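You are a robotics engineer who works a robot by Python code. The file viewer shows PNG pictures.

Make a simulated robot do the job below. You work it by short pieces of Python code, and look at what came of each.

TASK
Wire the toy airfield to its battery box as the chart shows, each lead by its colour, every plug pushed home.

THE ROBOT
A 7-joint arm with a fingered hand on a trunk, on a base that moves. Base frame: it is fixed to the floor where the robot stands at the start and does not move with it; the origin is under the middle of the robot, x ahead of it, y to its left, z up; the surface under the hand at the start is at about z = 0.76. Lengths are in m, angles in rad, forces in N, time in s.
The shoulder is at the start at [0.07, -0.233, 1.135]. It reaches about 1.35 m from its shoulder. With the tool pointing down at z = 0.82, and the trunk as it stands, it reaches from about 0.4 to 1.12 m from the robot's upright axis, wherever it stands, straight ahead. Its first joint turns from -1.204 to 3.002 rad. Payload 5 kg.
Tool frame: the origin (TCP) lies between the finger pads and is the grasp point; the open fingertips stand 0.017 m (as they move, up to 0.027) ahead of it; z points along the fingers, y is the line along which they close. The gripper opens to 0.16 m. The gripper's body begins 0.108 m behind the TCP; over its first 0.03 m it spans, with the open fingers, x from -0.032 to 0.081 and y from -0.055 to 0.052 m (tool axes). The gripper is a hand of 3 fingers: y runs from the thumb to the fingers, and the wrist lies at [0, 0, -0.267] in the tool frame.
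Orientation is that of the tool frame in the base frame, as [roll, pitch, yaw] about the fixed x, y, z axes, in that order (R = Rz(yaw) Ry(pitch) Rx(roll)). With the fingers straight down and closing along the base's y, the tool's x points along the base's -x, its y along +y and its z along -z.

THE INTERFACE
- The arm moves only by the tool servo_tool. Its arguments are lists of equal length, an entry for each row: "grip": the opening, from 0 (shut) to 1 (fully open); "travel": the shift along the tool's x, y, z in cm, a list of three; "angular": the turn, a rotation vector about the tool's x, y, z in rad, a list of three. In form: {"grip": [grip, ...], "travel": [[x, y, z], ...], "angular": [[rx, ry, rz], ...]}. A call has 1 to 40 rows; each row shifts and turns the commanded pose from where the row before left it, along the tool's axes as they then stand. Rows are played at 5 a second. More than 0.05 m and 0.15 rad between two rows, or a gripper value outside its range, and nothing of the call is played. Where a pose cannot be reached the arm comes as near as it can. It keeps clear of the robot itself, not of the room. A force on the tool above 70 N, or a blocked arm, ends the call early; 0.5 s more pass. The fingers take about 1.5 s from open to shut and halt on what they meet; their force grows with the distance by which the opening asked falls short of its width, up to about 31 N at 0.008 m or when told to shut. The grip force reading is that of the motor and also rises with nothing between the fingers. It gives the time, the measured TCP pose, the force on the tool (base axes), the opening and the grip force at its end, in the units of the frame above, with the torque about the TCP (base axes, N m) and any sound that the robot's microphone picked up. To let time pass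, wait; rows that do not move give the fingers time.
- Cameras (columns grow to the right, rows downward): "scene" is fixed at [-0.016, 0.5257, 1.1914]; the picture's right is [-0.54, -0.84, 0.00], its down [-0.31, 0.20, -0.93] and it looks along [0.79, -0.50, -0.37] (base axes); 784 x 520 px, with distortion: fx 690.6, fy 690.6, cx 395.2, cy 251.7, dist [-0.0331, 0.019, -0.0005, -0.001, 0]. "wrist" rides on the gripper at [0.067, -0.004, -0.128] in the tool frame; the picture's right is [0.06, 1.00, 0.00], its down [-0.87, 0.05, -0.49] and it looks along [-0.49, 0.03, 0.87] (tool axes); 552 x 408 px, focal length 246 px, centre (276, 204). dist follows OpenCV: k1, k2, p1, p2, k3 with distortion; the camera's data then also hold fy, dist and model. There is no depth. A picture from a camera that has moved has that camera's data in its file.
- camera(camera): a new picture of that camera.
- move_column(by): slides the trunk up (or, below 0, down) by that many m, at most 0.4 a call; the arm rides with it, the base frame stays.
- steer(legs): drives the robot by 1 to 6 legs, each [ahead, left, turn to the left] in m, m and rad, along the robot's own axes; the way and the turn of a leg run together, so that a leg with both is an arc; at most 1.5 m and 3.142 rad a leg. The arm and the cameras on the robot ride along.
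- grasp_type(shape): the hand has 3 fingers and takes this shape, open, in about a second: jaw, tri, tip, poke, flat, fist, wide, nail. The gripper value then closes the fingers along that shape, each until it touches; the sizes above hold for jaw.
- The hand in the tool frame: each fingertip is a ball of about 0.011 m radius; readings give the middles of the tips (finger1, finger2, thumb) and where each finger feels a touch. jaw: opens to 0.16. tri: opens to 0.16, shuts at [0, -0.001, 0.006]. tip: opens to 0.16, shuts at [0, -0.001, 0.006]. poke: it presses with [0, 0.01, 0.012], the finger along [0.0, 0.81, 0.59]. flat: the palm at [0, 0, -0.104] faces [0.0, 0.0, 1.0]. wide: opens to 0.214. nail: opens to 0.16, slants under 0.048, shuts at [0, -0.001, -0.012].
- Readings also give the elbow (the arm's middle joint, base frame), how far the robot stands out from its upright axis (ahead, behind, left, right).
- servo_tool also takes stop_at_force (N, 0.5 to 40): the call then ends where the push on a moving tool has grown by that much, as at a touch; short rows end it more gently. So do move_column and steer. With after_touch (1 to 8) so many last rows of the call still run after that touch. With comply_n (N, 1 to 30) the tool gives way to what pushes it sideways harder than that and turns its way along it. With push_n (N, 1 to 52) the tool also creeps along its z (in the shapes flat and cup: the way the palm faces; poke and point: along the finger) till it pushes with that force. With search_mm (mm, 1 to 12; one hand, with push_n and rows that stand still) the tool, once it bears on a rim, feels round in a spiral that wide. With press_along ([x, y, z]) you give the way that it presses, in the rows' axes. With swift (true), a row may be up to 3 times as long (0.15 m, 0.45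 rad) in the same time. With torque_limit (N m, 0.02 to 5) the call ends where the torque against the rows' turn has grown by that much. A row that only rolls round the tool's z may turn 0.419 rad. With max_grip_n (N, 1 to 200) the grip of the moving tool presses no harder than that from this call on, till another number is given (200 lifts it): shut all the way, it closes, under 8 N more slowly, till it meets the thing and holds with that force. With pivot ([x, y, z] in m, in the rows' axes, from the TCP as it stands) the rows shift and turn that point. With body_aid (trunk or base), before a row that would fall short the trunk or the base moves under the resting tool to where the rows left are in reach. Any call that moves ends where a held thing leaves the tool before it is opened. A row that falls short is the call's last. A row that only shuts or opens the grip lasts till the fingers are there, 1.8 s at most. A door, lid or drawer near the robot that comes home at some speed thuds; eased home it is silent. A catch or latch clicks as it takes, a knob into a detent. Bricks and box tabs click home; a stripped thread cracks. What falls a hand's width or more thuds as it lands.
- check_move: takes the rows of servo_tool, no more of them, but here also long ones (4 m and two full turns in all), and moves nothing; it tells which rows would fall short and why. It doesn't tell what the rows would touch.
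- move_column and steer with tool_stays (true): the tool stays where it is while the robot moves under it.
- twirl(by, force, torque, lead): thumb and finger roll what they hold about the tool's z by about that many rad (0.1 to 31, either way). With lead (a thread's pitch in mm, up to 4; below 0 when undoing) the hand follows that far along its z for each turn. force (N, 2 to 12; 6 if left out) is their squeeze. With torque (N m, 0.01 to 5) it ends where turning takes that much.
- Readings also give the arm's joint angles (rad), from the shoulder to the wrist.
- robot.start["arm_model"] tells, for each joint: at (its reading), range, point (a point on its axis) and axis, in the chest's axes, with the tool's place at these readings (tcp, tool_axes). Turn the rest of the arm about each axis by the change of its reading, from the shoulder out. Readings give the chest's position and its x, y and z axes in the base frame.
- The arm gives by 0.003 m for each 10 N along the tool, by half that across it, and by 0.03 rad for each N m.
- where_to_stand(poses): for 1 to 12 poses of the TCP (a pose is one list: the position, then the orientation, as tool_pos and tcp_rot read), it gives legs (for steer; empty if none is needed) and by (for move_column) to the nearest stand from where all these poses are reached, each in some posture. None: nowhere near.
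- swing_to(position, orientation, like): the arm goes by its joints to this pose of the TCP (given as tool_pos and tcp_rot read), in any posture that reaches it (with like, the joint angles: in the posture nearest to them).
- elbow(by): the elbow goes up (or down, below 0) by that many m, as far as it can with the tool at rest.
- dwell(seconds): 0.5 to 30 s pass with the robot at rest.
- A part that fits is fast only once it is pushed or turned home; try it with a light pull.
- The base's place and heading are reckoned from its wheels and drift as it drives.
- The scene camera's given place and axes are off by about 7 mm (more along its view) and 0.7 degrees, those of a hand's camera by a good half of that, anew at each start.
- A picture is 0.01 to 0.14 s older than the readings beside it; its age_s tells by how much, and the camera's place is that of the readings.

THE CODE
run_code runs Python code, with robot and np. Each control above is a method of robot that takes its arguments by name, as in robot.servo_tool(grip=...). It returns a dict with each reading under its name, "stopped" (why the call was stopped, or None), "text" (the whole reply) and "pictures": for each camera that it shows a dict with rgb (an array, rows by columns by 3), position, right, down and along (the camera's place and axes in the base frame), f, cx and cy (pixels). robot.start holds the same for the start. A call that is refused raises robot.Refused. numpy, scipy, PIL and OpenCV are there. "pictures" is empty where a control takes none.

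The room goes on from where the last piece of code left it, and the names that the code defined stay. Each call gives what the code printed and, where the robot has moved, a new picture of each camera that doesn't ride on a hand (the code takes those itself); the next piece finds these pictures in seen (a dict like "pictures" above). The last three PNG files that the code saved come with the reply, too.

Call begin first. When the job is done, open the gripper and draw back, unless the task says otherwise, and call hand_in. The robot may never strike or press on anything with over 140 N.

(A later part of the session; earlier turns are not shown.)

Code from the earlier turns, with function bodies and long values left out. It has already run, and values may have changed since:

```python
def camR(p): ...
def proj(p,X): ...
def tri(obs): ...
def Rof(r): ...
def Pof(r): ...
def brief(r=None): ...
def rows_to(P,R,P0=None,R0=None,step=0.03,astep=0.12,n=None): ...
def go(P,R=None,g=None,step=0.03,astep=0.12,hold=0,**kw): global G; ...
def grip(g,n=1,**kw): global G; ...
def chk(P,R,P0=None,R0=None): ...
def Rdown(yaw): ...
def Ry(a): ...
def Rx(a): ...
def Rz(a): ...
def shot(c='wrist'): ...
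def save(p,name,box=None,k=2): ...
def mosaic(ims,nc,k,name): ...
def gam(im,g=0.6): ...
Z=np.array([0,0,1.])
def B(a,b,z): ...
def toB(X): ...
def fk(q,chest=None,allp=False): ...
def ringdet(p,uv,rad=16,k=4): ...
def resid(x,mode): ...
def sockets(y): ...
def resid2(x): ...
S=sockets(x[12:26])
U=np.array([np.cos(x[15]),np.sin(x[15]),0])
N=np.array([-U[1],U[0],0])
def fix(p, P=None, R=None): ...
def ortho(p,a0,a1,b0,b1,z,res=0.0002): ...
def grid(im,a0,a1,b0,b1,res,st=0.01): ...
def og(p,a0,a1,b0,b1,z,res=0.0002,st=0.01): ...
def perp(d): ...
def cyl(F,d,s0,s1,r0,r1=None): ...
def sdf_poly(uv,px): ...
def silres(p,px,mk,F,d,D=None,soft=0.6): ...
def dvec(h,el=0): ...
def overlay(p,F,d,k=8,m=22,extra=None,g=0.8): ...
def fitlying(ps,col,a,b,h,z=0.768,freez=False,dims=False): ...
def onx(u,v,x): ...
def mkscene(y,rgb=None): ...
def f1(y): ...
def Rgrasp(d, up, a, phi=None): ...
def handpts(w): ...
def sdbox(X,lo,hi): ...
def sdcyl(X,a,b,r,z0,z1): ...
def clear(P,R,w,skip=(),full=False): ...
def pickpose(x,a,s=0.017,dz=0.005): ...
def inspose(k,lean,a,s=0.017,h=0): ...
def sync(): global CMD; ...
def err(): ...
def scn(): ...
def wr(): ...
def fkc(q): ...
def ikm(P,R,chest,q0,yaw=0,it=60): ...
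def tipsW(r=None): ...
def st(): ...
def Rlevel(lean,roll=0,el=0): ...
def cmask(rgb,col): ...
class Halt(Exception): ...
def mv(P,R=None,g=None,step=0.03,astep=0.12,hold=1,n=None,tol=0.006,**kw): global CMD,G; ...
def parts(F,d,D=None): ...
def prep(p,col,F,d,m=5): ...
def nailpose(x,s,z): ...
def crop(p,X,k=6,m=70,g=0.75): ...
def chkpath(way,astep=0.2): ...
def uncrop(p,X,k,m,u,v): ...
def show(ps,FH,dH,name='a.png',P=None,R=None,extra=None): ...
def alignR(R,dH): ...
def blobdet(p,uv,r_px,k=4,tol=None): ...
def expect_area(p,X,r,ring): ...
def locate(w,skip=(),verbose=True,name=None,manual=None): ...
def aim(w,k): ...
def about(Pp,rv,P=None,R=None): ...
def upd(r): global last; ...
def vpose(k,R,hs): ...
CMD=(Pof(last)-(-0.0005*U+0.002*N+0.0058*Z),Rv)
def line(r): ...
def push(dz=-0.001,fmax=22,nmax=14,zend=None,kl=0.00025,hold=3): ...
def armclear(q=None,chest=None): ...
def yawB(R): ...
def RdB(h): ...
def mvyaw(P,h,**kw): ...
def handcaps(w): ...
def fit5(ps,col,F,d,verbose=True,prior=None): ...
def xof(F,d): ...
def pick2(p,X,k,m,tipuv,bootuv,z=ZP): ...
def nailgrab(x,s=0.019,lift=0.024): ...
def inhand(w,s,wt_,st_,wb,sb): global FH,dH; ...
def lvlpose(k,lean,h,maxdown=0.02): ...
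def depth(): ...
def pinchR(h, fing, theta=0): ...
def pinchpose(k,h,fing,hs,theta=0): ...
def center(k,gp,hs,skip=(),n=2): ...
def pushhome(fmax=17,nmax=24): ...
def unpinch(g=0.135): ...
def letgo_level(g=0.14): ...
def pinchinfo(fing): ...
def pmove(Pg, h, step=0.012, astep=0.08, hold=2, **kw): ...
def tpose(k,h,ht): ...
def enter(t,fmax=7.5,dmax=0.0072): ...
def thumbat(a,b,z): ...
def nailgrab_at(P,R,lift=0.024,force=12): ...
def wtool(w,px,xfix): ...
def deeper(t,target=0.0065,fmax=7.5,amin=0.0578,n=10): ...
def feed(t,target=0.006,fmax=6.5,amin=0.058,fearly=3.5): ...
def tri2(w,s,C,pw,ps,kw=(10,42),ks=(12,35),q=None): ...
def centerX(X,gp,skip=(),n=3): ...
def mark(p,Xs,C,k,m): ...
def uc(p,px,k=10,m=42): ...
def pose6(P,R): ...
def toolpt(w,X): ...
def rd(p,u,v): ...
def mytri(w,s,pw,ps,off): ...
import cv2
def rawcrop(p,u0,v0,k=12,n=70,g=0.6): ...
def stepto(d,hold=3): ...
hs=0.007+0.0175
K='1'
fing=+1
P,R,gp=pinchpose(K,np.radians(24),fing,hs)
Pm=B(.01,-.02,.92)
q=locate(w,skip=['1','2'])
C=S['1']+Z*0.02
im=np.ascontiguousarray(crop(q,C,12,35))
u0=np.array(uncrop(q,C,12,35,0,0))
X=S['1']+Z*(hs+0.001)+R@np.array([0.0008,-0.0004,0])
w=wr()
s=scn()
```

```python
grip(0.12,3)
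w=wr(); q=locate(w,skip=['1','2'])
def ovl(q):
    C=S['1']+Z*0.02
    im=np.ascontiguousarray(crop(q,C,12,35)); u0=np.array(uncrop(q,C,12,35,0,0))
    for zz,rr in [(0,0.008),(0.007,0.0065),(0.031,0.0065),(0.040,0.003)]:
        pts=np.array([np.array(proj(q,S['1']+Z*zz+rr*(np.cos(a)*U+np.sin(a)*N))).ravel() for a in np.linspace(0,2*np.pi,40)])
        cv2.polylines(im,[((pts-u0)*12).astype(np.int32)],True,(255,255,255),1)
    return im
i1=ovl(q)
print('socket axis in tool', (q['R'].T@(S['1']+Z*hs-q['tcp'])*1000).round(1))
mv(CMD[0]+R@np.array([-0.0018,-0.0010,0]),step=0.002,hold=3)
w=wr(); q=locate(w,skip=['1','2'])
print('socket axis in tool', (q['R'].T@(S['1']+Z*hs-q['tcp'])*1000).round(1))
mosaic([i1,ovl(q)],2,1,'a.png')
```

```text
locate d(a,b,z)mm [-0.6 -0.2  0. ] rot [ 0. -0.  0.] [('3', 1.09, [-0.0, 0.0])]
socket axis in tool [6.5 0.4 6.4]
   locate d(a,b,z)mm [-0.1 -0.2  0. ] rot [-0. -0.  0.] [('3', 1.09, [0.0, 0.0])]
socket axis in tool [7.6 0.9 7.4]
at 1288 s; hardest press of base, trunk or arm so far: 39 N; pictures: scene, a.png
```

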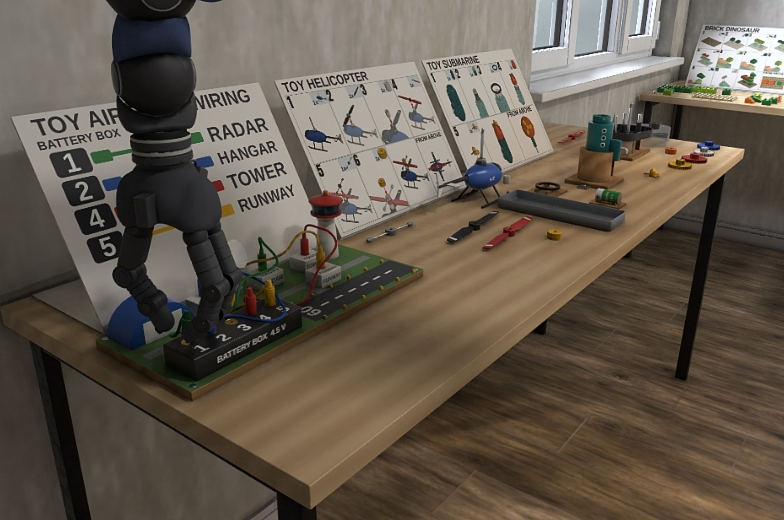

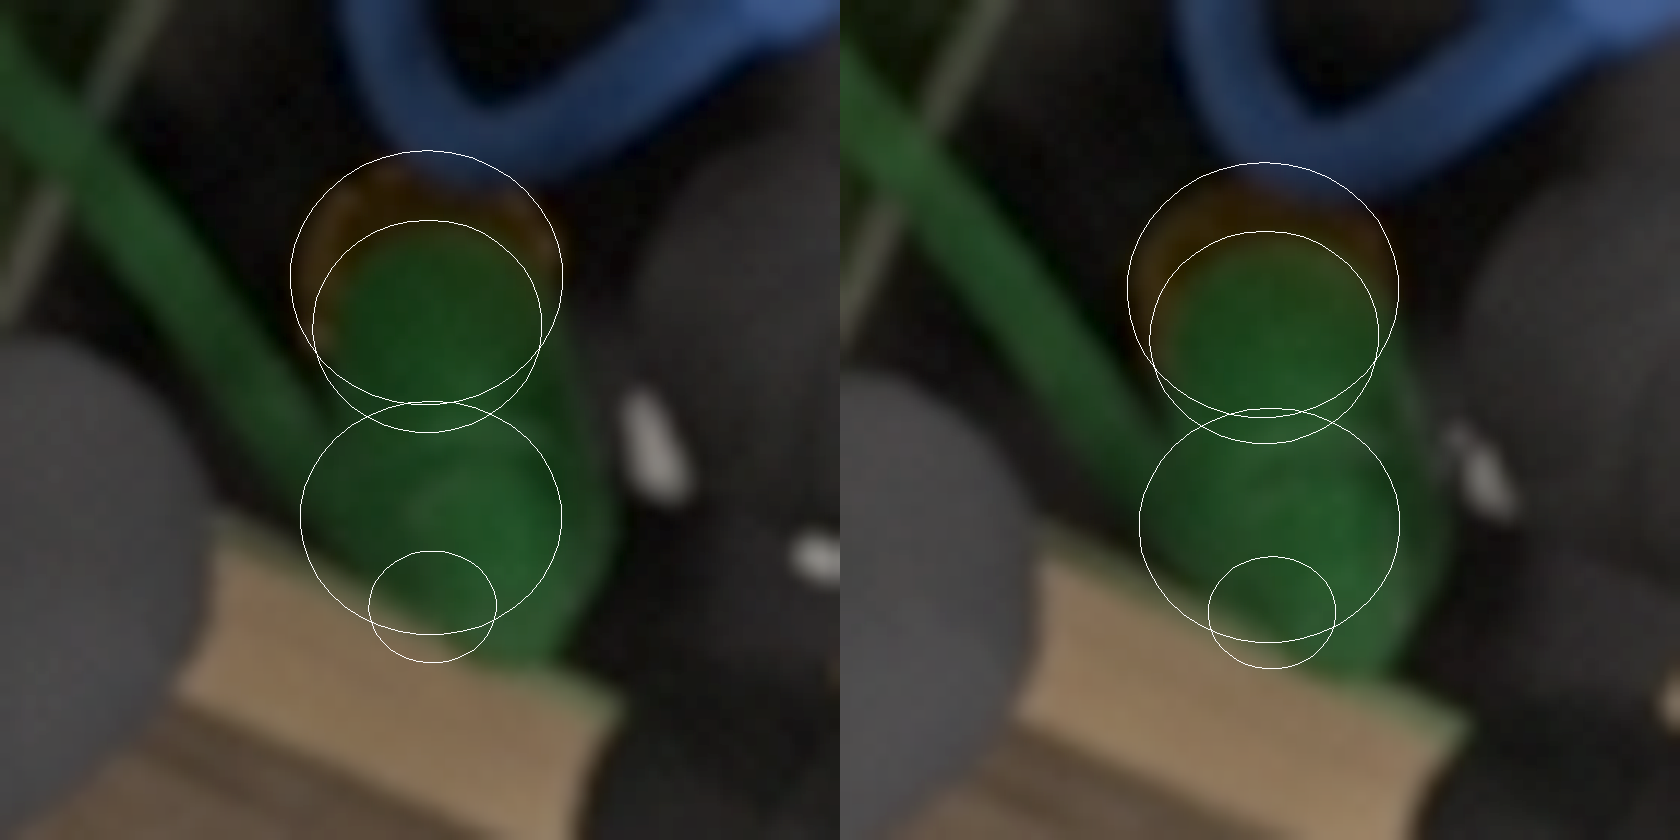

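```python
mv(CMD[0]+R@np.array([-0.0008,-0.0012,0.001]),step=0.002,hold=3)
w=wr(); q=locate(w,skip=['1','2'])
print('socket axis in tool', (q['R'].T@(S['1']+Z*hs-q['tcp'])*1000).round(1))
grip(0,4,max_grip_n=7)
pinchinfo(fing)
w=wr(); q=locate(w,skip=['1','2']); s=scn()
print('socket axis in tool', (q['R'].T@(S['1']+Z*hs-q['tcp'])*1000).round(1))
mosaic([ovl(q),crop(s,S['1']+Z*0.02,12,35)],2,1,'a.png')
st()
```

```text
locate d(a,b,z)mm [ 0.6 -0.1  0.1] rot [-0.  0.  0.] [('3', 1.08, [0.0, -0.0])]
socket axis in tool [9.4 2.5 7.4]
   pinch centre [5.3 4.3 6.2] span 32.2 off line -1.7 gf 3.0
   locate d(a,b,z)mm [ 0.6 -0.1  0.1] rot [-0.      0.0001  0.    ] [('3', 1.08, [0.0, -0.0])]
socket axis in tool [9.3 2.6 7.6]
t 1290.3 pos [0.701, 0.3613, 0.8347] rot [3.139, 0.011, -0.785] F [0.8, 0.3, 1.5] T [0.0, 0.03, -0.02] open 0.0001 gf 3.0 stop None
   tips [[0.0147, 0.0188, 0.0071], [-0.0146, 0.0026, 0.0058], [0.0, -0.0098, 0.0068]] q [1.639, -0.326, -2.053, 1.197, -1.114, 0.239, -0.792] {'mean force': [0.39, 0.13, 0.64], 'touch': [[0.0112, 0.0093, 0.0061], None, [-0.0006, -0.0007, 0.0063]], "joints allow a turn about the tool's z of": [4.014, -2.269], 'hardest press of base, trunk or arm so far': '39 N'}
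   tipsB [[0.0119, -0.0123, 0.8275], [-0.0215, -0.0096, 0.8291], [-0.0133, 0.0077, 0.8279]]
at 1290 s; hardest press of base, trunk or arm so far: 39 N; pictures: scene, a.png
```

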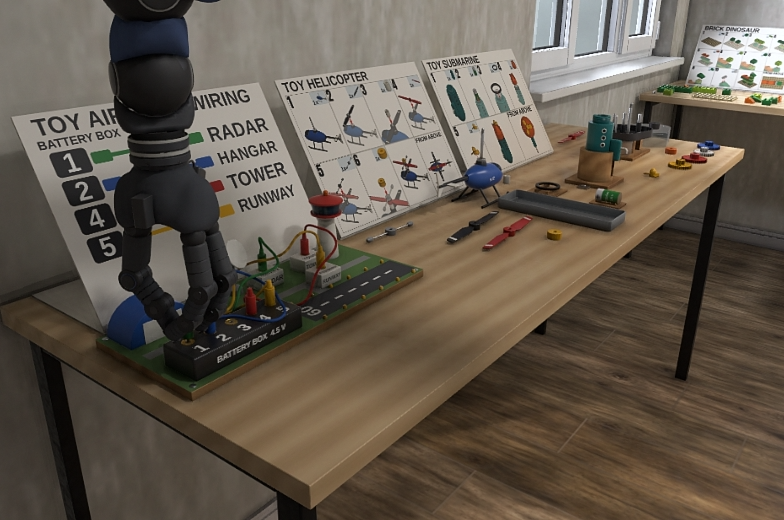

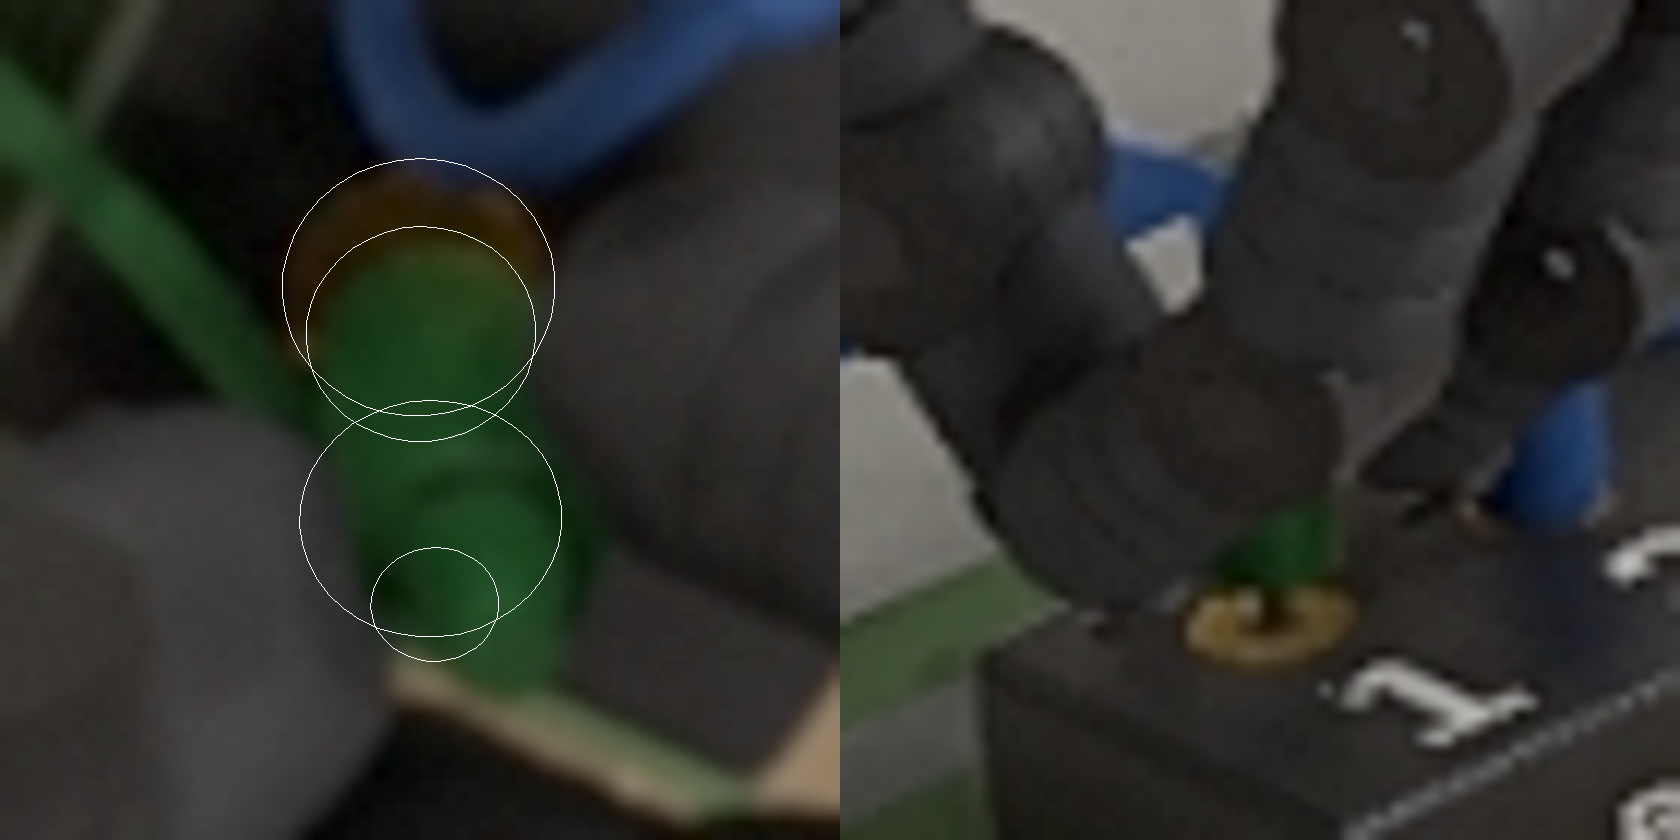

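```python
grip(0,3,max_grip_n=7); pinchinfo(fing)
r=mv(CMD[0]+R@np.array([0.0008,-0.002,0]),step=0.001,hold=3); line(r); pinchinfo(fing)
w=wr(); q=locate(w,skip=['1','2']); s=scn()
print('socket axis in tool', (q['R'].T@(S['1']+Z*hs-q['tcp'])*1000).round(1))
mosaic([ovl(q),crop(s,S['1']+Z*0.02,12,35)],2,1,'a.png')
st()
```

```text
pinch centre [5.5 4.7 6.2] span 31.1 off line -2.1 gf 3.6
   pos [ -7.8  -0.3 832.3] cmdz 831.1 F [-0.17, -0.26, 2.04] T [-0.02, 0.02, -0.02] gf 7.4 op 0.0001 [[0.0105, 0.0109, 0.007], None, [-0.0006, -0.0009, 0.0062]]
   pinch centre [5.  5.  6.6] span 32.0 off line -2.6 gf 7.4
   locate d(a,b,z)mm [-0.2 -0.2  0. ] rot [-0. -0.  0.] [('3', 1.08, [0.0, 0.0])]
socket axis in tool [8.3 3.9 5.7]
t 1292.6 pos [0.7023, 0.3603, 0.8323] rot [3.139, 0.009, -0.785] F [0.1, -0.3, 1.7] T [-0.02, 0.02, -0.02] open 0.0001 gf 7.4 stop None
   tips [[0.0151, 0.0182, 0.0074], [-0.0146, 0.0026, 0.0058], [-0.0001, -0.0098, 0.0044]] q [1.637, -0.328, -2.054, 1.189, -1.114, 0.243, -0.796] {'mean force': [-0.17, -0.26, 2.04], 'touch': [[0.0105, 0.0109, 0.007], None, [-0.0006, -0.0009, 0.0062]], "joints allow a turn about the tool's z of": [4.014, -2.269], 'hardest press of base, trunk or arm so far': '39 N'}
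   tipsB [[0.0134, -0.0107, 0.8248], [-0.0201, -0.0087, 0.8266], [-0.012, 0.0085, 0.8279]]
at 1293 s; hardest press of base, trunk or arm so far: 39 N; pictures: scene, a.png
```

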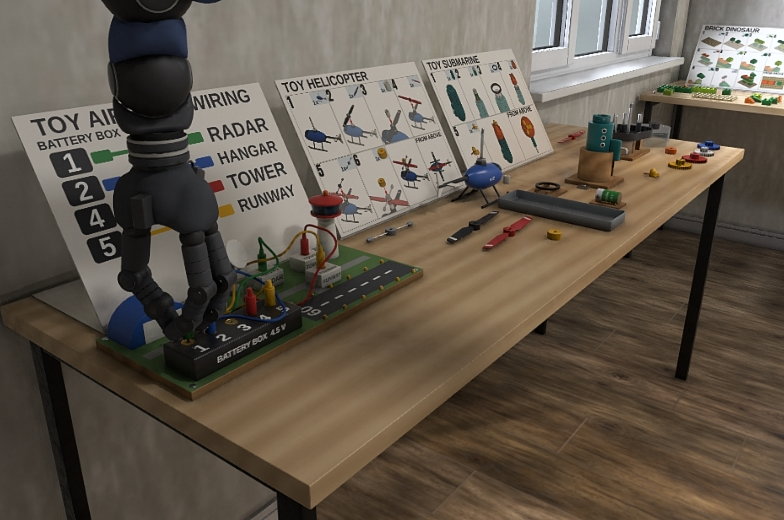

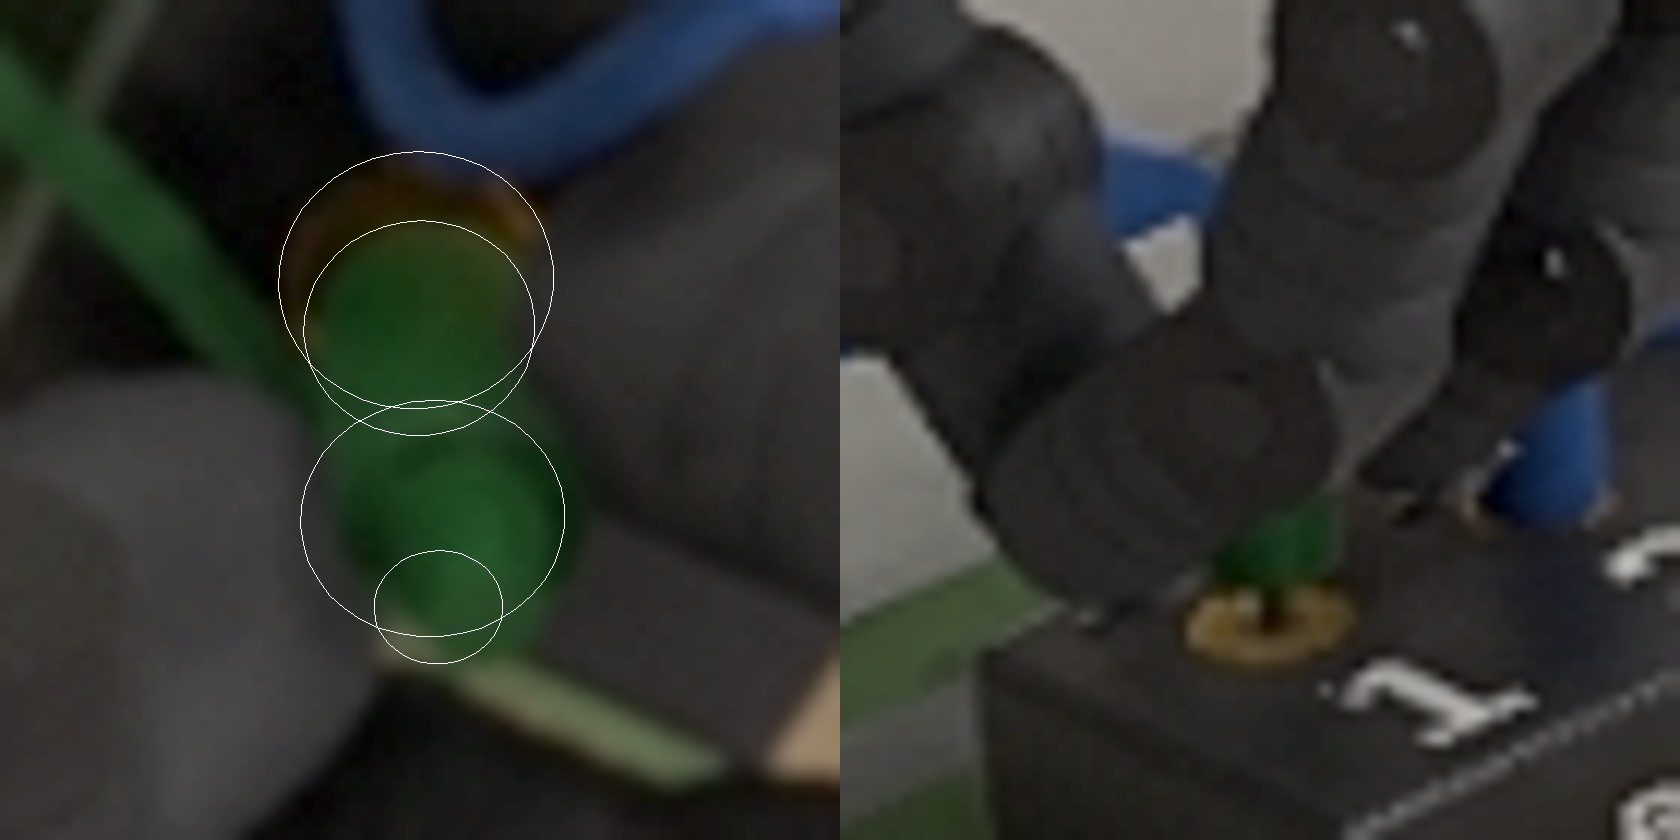

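```python
grip(0,3,max_grip_n=24); pinchinfo(fing)
r=mv(CMD[0]+R@np.array([0.0003,0.0008,0]),step=0.001,hold=3); line(r); pinchinfo(fing)
w=wr(); q=locate(w,skip=['1','2']); s=scn()
print('socket axis in tool', (q['R'].T@(S['1']+Z*hs-q['tcp'])*1000).round(1))
mosaic([ovl(q),crop(s,S['1']+Z*0.02,12,35)],2,1,'a.png')
st()
```

```text
pinch centre [4.6 4.7 5.8] span 30.4 off line -2.1 gf 10.3
   pos [ -7.9  -0.3 832.1] cmdz 831.1 F [-0.31, -0.63, 0.71] T [-0.06, -0.01, -0.01] gf 11.0 op 0.0001 [[0.011, 0.0106, 0.0071], None, [-0.0009, -0.0008, 0.0054]]
   pinch centre [5.  4.9 6.2] span 31.0 off line -2.4 gf 11.0
   locate d(a,b,z)mm [-0.2 -0.2  0. ] rot [-0. -0.  0.] [('3', 1.08, [0.0, 0.0])]
socket axis in tool [8.4 4.  5.5]
t 1294.3 pos [0.7023, 0.3604, 0.8321] rot [3.139, 0.009, -0.785] F [0.3, -0.3, 0.5] T [-0.06, -0.01, -0.01] open 0.0001 gf 11.0 stop None
   tips [[0.0151, 0.0182, 0.0074], [-0.0149, 0.0018, 0.0049], [0.0003, -0.0089, 0.0051]] q [1.637, -0.328, -2.054, 1.189, -1.114, 0.243, -0.796] {'mean force': [-0.31, -0.63, 0.71], 'touch': [[0.011, 0.0106, 0.0071], None, [-0.0009, -0.0008, 0.0054]], "joints allow a turn about the tool's z of": [4.014, -2.269], 'hardest press of base, trunk or arm so far': '39 N'}
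   tipsB [[0.0133, -0.0107, 0.8246], [-0.0208, -0.0081, 0.8273], [-0.0113, 0.0079, 0.827]]
at 1294 s; hardest press of base, trunk or arm so far: 39 N; pictures: scene, a.png
```

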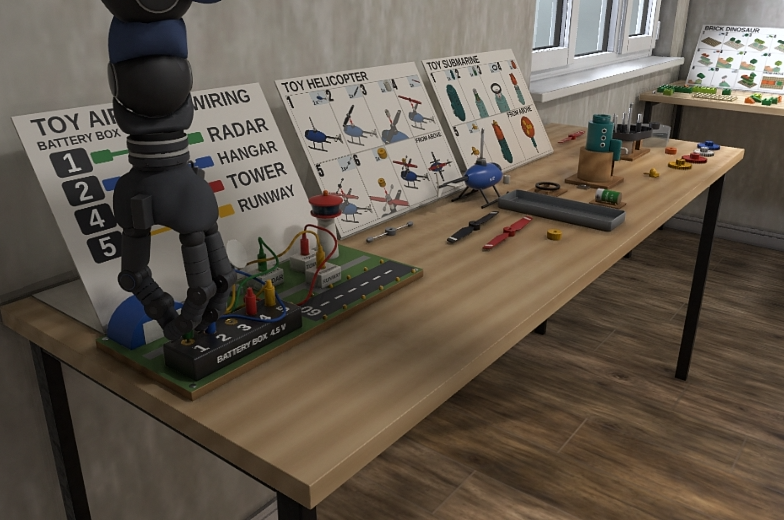

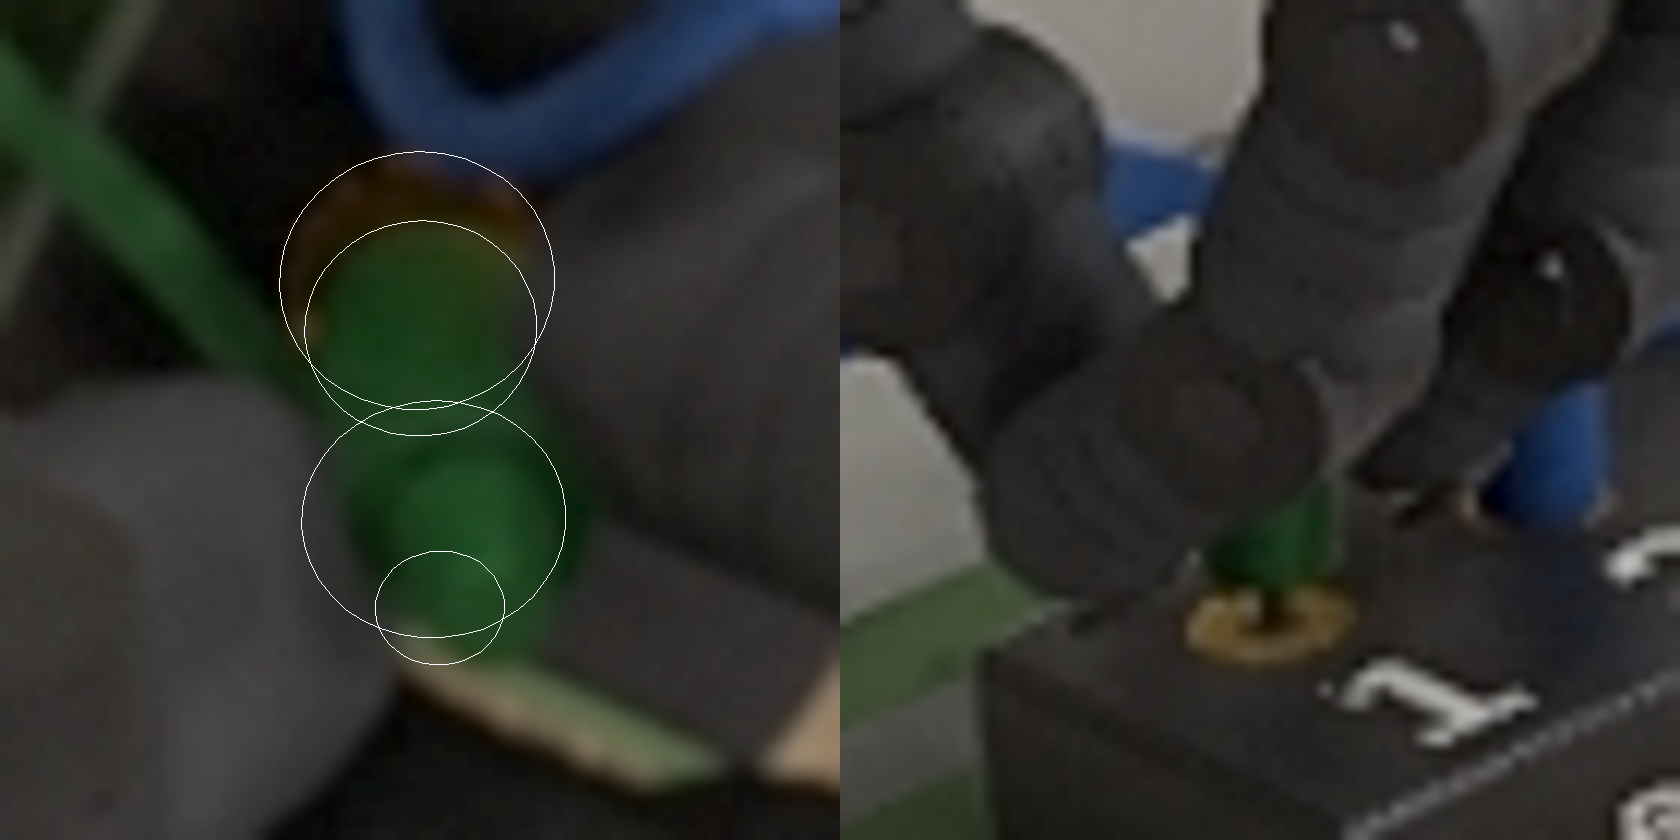

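```python
r=mv(CMD[0]+R@np.array([0.0,-0.002,0]),step=0.001,hold=3); line(r)
grip(0.135,3)
w=wr(); q=locate(w,skip=['1','2']); a0=q['R'].T@(S['1']+Z*hs-q['tcp']); print('axis',(a0*1000).round(1))
i1=ovl(q)
d=a0-np.array([0.0082,-0.0004,a0[2]])
mv(CMD[0]+R@d,step=0.002,hold=3)
w=wr(); q=locate(w,skip=['1','2']); a0=q['R'].T@(S['1']+Z*hs-q['tcp']); print('axis',(a0*1000).round(1))
mosaic([i1,ovl(q)],2,1,'a.png')
st()
```

```text
pos [ -9.6   0.6 832.9] cmdz 831.1 F [-0.8, -1.25, 1.27] T [-0.06, 0.02, -0.01] gf 10.6 op 0.0001 [[0.0119, 0.0109, 0.007], None, [-0.0021, -0.0009, 0.0048]]
   locate d(a,b,z)mm [ 0.5 -0.5  0.1] rot [-0.0001  0.      0.0001] [('3', 1.07, [0.0, -0.0])]
axis [8.4 5.4 5.2]
   locate d(a,b,z)mm [ 0.3 -0.6  0.1] rot [-0.0001  0.      0.0001] [('3', 1.08, [0.0, 0.0])]
axis [ 7.3 -0.   5.9]
t 1298.1 pos [0.7004, 0.3575, 0.8329] rot [3.141, 0.009, -0.785] F [0.4, -0.8, -0.2] T [-0.02, -0.02, 0.03] open 0.0222 gf 0.1 stop None
   tips [[0.0147, 0.0222, 0.0063], [-0.0149, 0.0214, 0.0062], [0.0007, -0.0228, 0.0053]] q [1.637, -0.319, -2.053, 1.206, -1.112, 0.236, -0.791] {'mean force': [0.1, -0.12, -0.19], "joints allow a turn about the tool's z of": [4.014, -2.269], 'hardest press of base, trunk or arm so far': '39 N'}
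   tipsB [[0.0166, -0.0173, 0.8265], [-0.0107, -0.0287, 0.8268], [-0.0146, 0.018, 0.8276]]
at 1298 s; hardest press of base, trunk or arm so far: 39 N; pictures: scene, a.png
```

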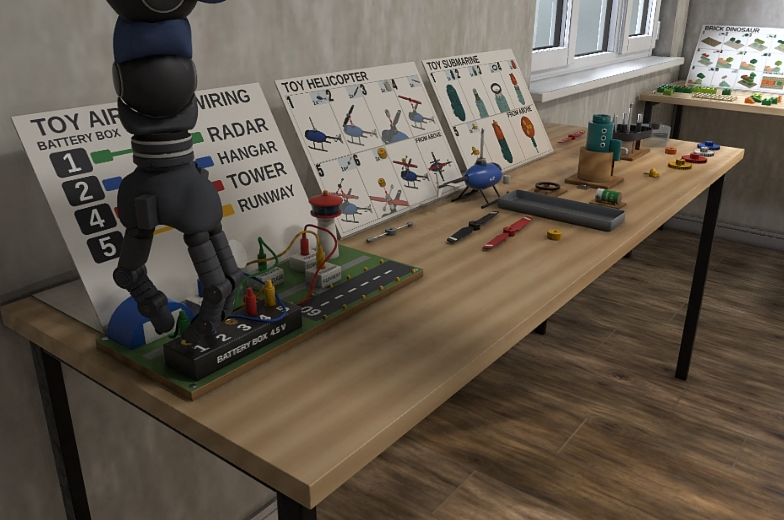

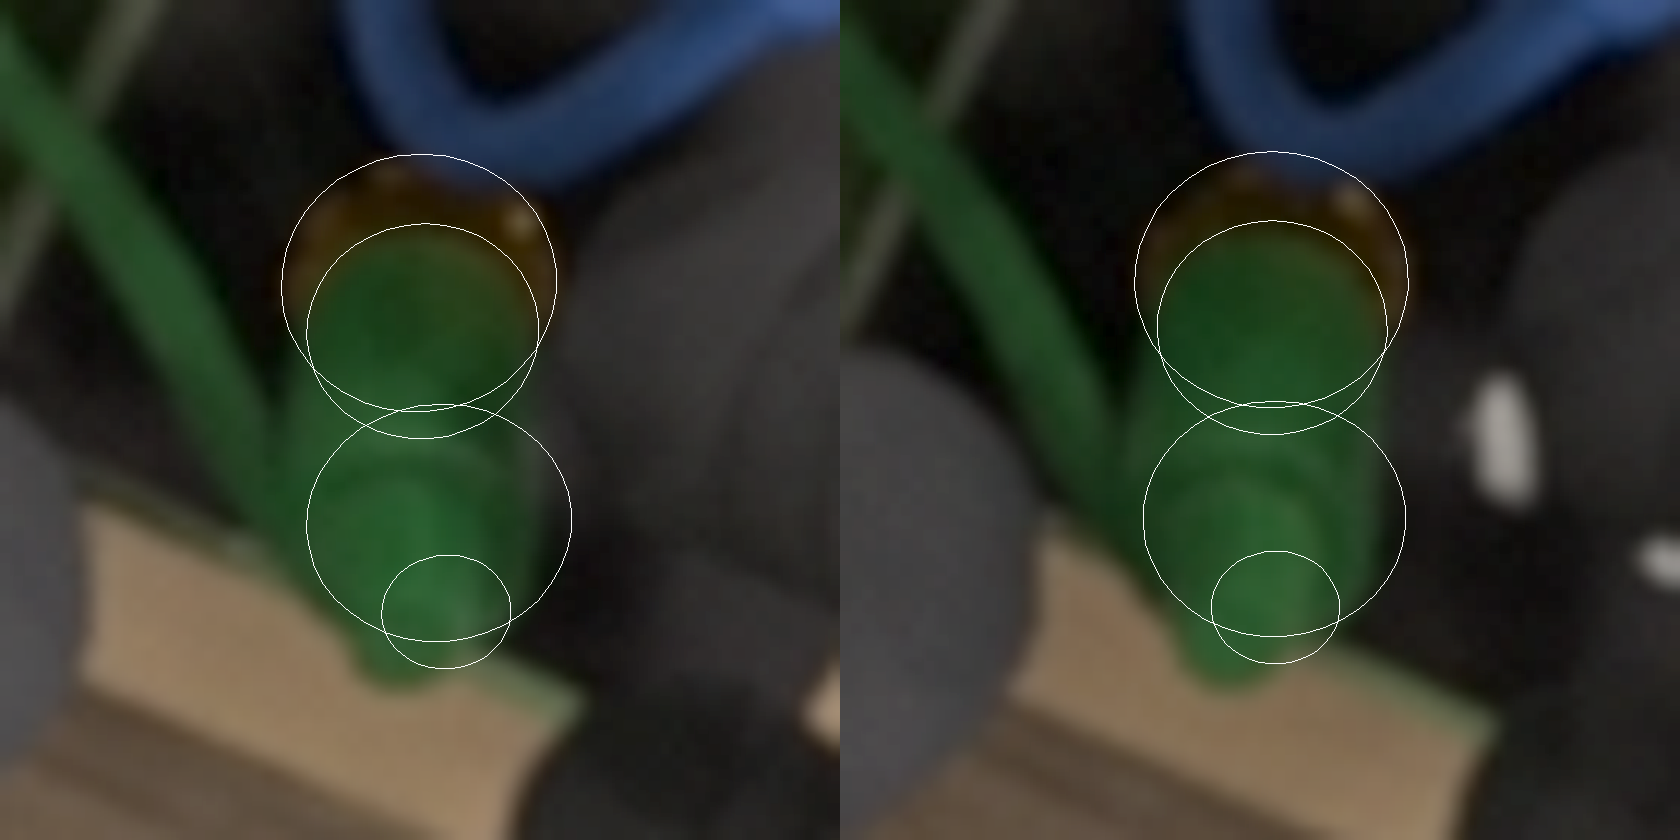

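```python
mv(CMD[0]+R@np.array([-0.0013,0.0,0]),step=0.002,hold=2)
grip(0,4,max_grip_n=7); pinchinfo(fing)
grip(0,3,max_grip_n=24); pinchinfo(fing)
w=wr(); q=locate(w,skip=['1','2']); s=scn()
print('socket axis in tool', (q['R'].T@(S['1']+Z*hs-q['tcp'])*1000).round(1))
mosaic([ovl(q),crop(s,S['1']+Z*0.02,12,35)],2,1,'a.png')
st()
```

```text
pinch centre [7.6 3.  5.5] span 32.8 off line -0.1 gf 6.1
   pinch centre [5.3 3.8 4.9] span 28.4 off line -1.3 gf 24.0
   locate d(a,b,z)mm [-0.3  0.3 -0.1] rot [ 0.     -0.     -0.0001] [('3', 1.08, [-0.0, 0.0])]
socket axis in tool [8.6 0.5 4.9]
t 1301.5 pos [0.6991, 0.3586, 0.8324] rot [-3.141, 0.009, -0.785] F [3.2, 1.5, -0.5] T [0.05, 0.0, 0.0] open 0.0 gf 24.0 stop None
   tips [[0.0137, 0.0156, 0.0061], [-0.0148, 0.0008, 0.003], [-0.0005, -0.0089, 0.0043]] q [1.637, -0.321, -2.053, 1.206, -1.112, 0.232, -0.789] {'mean force': [2.37, 1.73, -0.06], 'touch': [[0.0109, 0.0095, 0.005], None, [-0.0003, -0.002, 0.0047]], "joints allow a turn about the tool's z of": [4.014, -2.269], 'hardest press of base, trunk or arm so far': '39 N'}
   tipsB [[0.0115, -0.0125, 0.8262], [-0.0205, -0.0107, 0.8295], [-0.0115, 0.004, 0.8281]]
at 1302 s; hardest press of base, trunk or arm so far: 39 N; pictures: scene, a.png
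```

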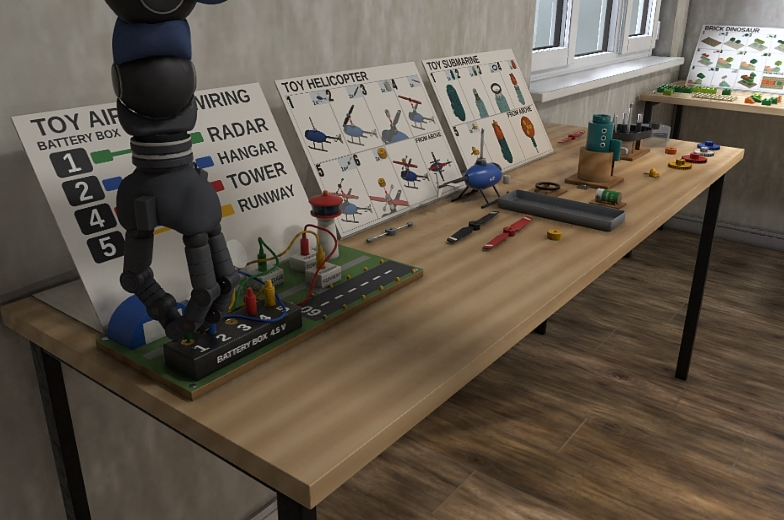

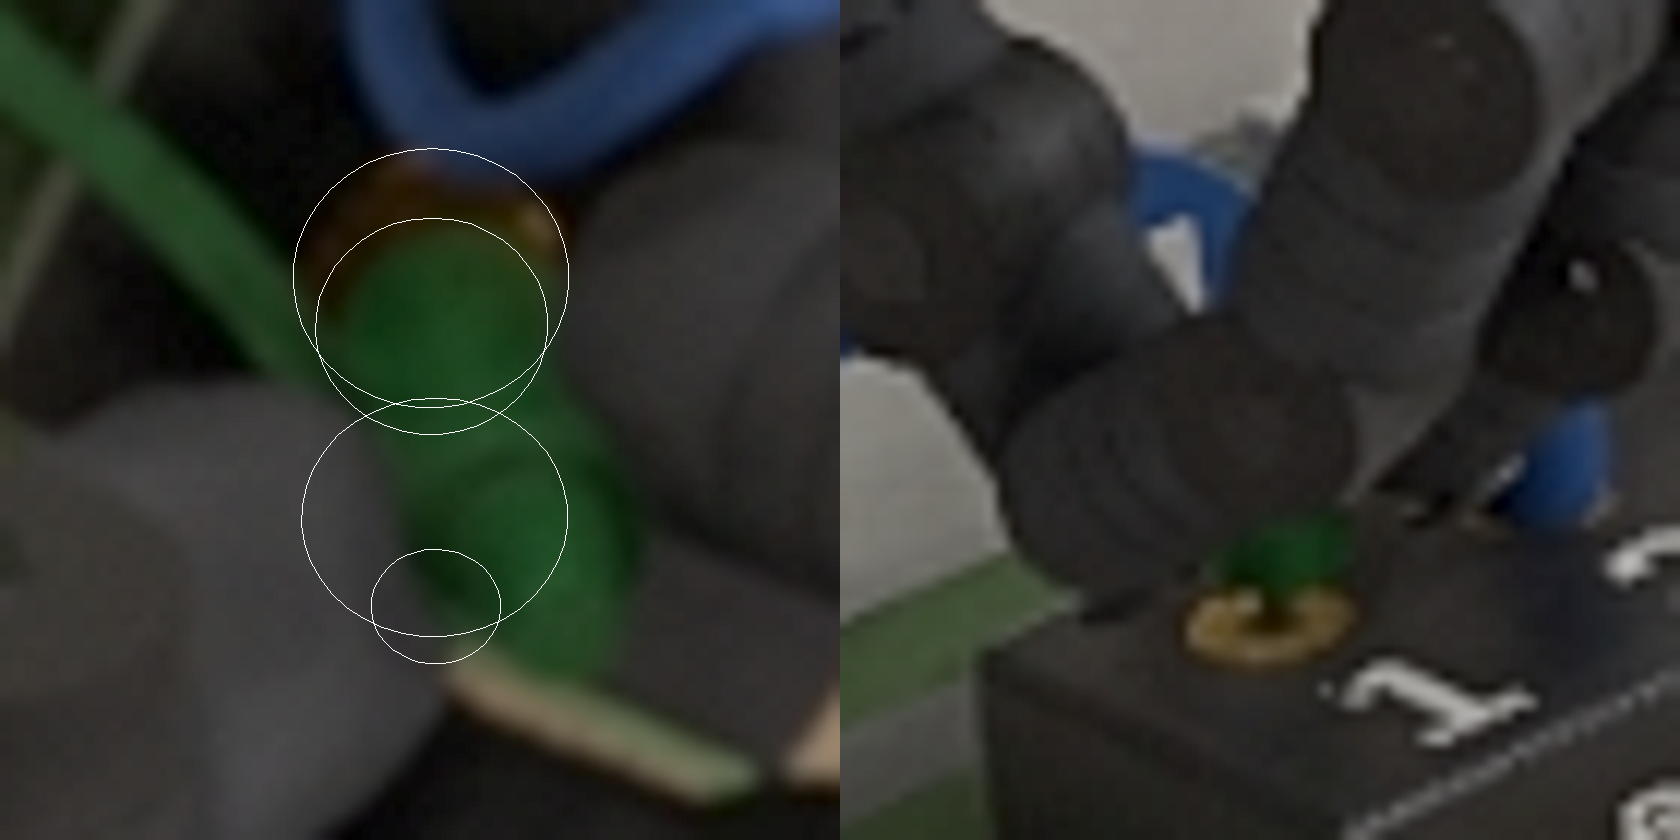

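```python
r=mv(CMD[0]+R@np.array([0.0005,-0.0035,0]),step=0.001,hold=3); line(r); pinchinfo(fing)
w=wr(); q=locate(w,skip=['1','2']); s=scn()
print('socket axis in tool', (q['R'].T@(S['1']+Z*hs-q['tcp'])*1000).round(1))
mosaic([ovl(q),crop(s,S['1']+Z*0.02,12,35)],2,1,'a.png')
```

```text
pos [ -8.2  -0.6 833.5] cmdz 831.1 F [-0.68, -0.99, 0.04] T [0.0, 0.03, -0.03] gf 14.9 op 0.0 [[0.0106, 0.0114, 0.006], None, [-0.0018, -0.0014, 0.0046]]
   pinch centre [4.4 5.  5.3] span 31.1 off line -3.2 gf 14.9
   locate d(a,b,z)mm [ 0.1  0.5 -0.1] rot [ 0.      0.     -0.0001] [('3', 1.08, [-0.0, -0.0])]
socket axis in tool [8.3 3.7 5.8]
at 1303 s; hardest press of base, trunk or arm so far: 39 N; pictures: scene, a.png
```

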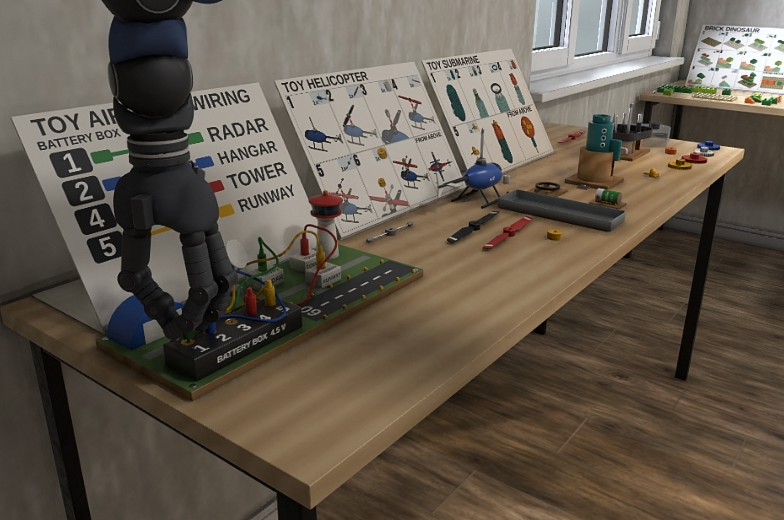

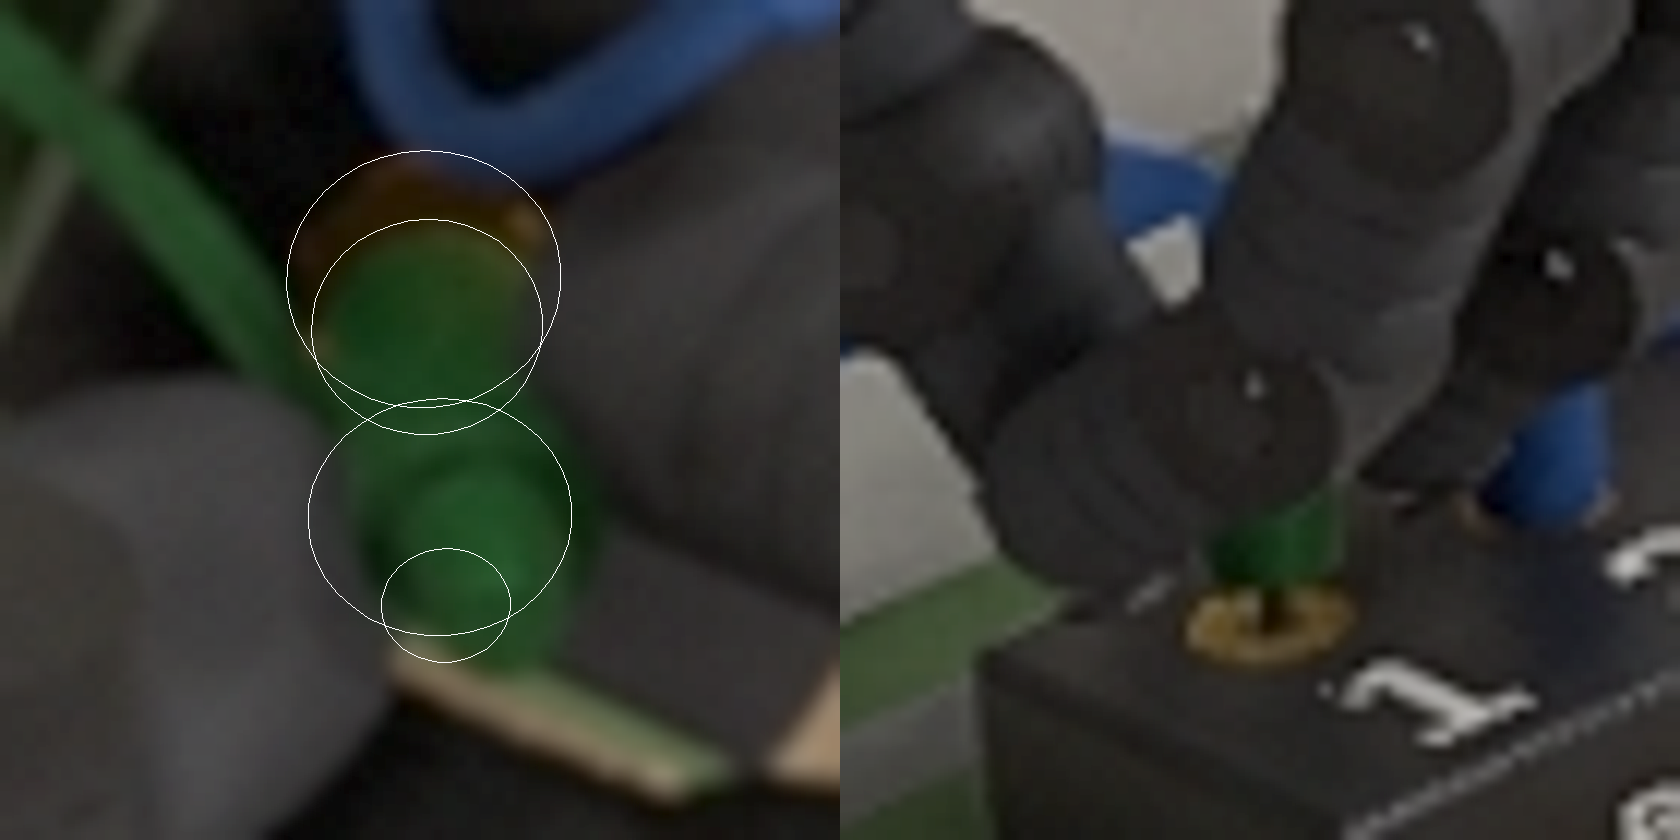

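```python
grip(0,3,max_grip_n=24); pinchinfo(fing)
pushhome(fmax=17,nmax=18)
w=wr(); s=scn()
mosaic([crop(w,S['1']+Z*0.02),crop(s,S['1']+Z*0.02,12,35)],2,1,'a.png')
st()
```

```text
pinch centre [5.1 5.4 4.9] span 30.8 off line -2.6 gf 18.5
   pos [ -8.   -1.  833.1] cmdz 830.1 F [0.14, -0.89, 0.26] T [-0.04, 0.0, -0.02] gf 18.8 op 0.0 [[0.011, 0.0107, 0.0058], None, [-0.0024, -0.0007, 0.0039]]
   pos [ -9.1  -0.6 832.4] cmdz 829.1 F [-0.04, -1.29, 2.68] T [-0.09, -0.02, 0.02] gf 24.3 op 0.0 [[0.0109, 0.0109, 0.0062], None, [-0.0011, -0.0009, 0.0046]]
   pos [ -8.9  -0.6 832. ] cmdz 828.1 F [-0.18, -1.39, 3.29] T [-0.09, 0.0, -0.03] gf 23.9 op 0.0 [[0.0112, 0.011, 0.006], None, [-0.0009, -0.0011, 0.004]]
   pos [ -7.8  -0.7 831.1] cmdz 827.1 F [0.64, 0.04, 3.85] T [-0.06, -0.03, 0.02] gf 23.9 op 0.0 [[0.0108, 0.0109, 0.0055], None, [-0.0012, -0.0008, 0.0031]]
   pos [ -7.8  -0.7 831. ] cmdz 826.1 F [1.28, -0.2, 5.77] T [-0.08, 0.0, 0.0] gf 24.1 op 0.0 [[0.0106, 0.0108, 0.0056], None, [-0.0011, -0.0011, 0.004]]
   pos [ -7.8  -0.7 830.7] cmdz 825.1 F [1.08, -0.29, 7.93] T [-0.12, -0.02, -0.02] gf 24.2 op 0.0 [[0.0107, 0.0108, 0.0066], None, [-0.0012, -0.0013, 0.0042]]
   pos [ -8.1   0.6 829.7] cmdz 824.1 F [0.17, 0.05, 10.36] T [-0.11, 0.0, -0.01] gf 24.2 op 0.0 [[0.0104, 0.0111, 0.005], None, [-0.0015, -0.0007, 0.0042]]
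   pos [ -6.7   0.4 830.3] cmdz 823.1 F [0.07, 0.72, 12.7] T [-0.13, -0.05, -0.02] gf 23.8 op 0.0 [[0.0114, 0.0114, 0.0061], None, [0.0004, -0.0009, 0.0047]]
   pos [ -6.8   0.3 830. ] cmdz 822.1 F [-0.33, 0.28, 13.15] T [-0.14, 0.01, 0.0] gf 23.8 op 0.0 [[0.0102, 0.0113, 0.0056], None, [-0.0003, -0.0012, 0.0049]]
   pos [ -8.3  -0.9 828.9] cmdz 821.1 F [0.23, 0.25, 14.07] T [-0.17, 0.02, -0.01] gf 23.4 op 0.0 [[0.0105, 0.0114, 0.0059], None, [-0.0003, -0.0014, 0.0041]]
   pos [ -7.9  -0.6 827.6] cmdz 820.1 F [0.51, 0.51, 14.8] T [-0.15, -0.03, 0.05] gf 23.9 op 0.0 [[0.0111, 0.011, 0.0063], None, [-0.0001, -0.0005, 0.0037]]
   pos [ -7.8  -0.5 826.7] cmdz 819.1 F [0.65, 0.29, 14.69] T [-0.19, -0.02, 0.03] gf 23.9 op 0.0 [[0.0111, 0.0098, 0.0062], None, [-0.0003, -0.0012, 0.0034]]
  !! heard: snap
   pos [ -7.6  -0.2 823.3] cmdz 818.1 F [0.89, -0.23, 9.72] T [-0.12, -0.01, 0.02] gf 24.1 op 0.0 [[0.0105, 0.0106, 0.0057], None, [-0.0001, -0.0014, 0.0041]]
   pos [ -7.7  -0.3 822.8] cmdz 817.1 F [0.94, 0.34, 10.93] T [-0.12, -0.01, 0.02] gf 24.2 op 0.0 [[0.011, 0.0109, 0.0061], None, [-0.0005, -0.0011, 0.0047]]
   pos [ -7.8   0.4 821.7] cmdz 816.1 F [1.02, 0.53, 13.65] T [-0.2, -0.01, 0.01] gf 24.8 op 0.0001 [[0.0113, 0.0105, 0.0061], None, [0.0002, -0.0008, 0.0041]]
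   pos [ -7.8   0.8 821.4] cmdz 815.1 F [0.51, 0.4, 16.0] T [-0.21, 0.03, -0.01] gf 23.9 op 0.0 [[0.0114, 0.0114, 0.0058], None, [0.0006, -0.0007, 0.0035]]
   pos [ -6.3   0.9 822.8] cmdz 814.1 F [0.16, 1.23, 17.48] T [-0.15, -0.02, -0.01] gf 24.0 op 0.0007 [[0.0106, 0.0109, 0.006], None, [-0.0002, -0.0008, 0.0043]]
t 1319.6 pos [0.704, 0.3593, 0.8228] rot [3.137, 0.005, -0.787] F [0.9, 2.0, 17.0] T [-0.15, -0.02, -0.01] open 0.0007 gf 24.0 stop None
   tips [[0.0144, 0.0174, 0.0056], [-0.0155, 0.0013, 0.0033], [0.0005, -0.0076, 0.0025]] q [1.621, -0.335, -2.065, 1.169, -1.11, 0.239, -0.806] {'mean force': [0.16, 1.23, 17.48], 'touch': [[0.0106, 0.0109, 0.006], None, [-0.0002, -0.0008, 0.0043]], "joints allow a turn about the tool's z of": [4.014, -2.269], 'hardest press of base, trunk or arm so far': '39 N'}
   tipsB [[0.014, -0.0091, 0.8172], [-0.0199, -0.0066, 0.8196], [-0.0089, 0.008, 0.8203]]
at 1320 s; hardest press of base, trunk or arm so far: 39 N; pictures: scene, a.png
```

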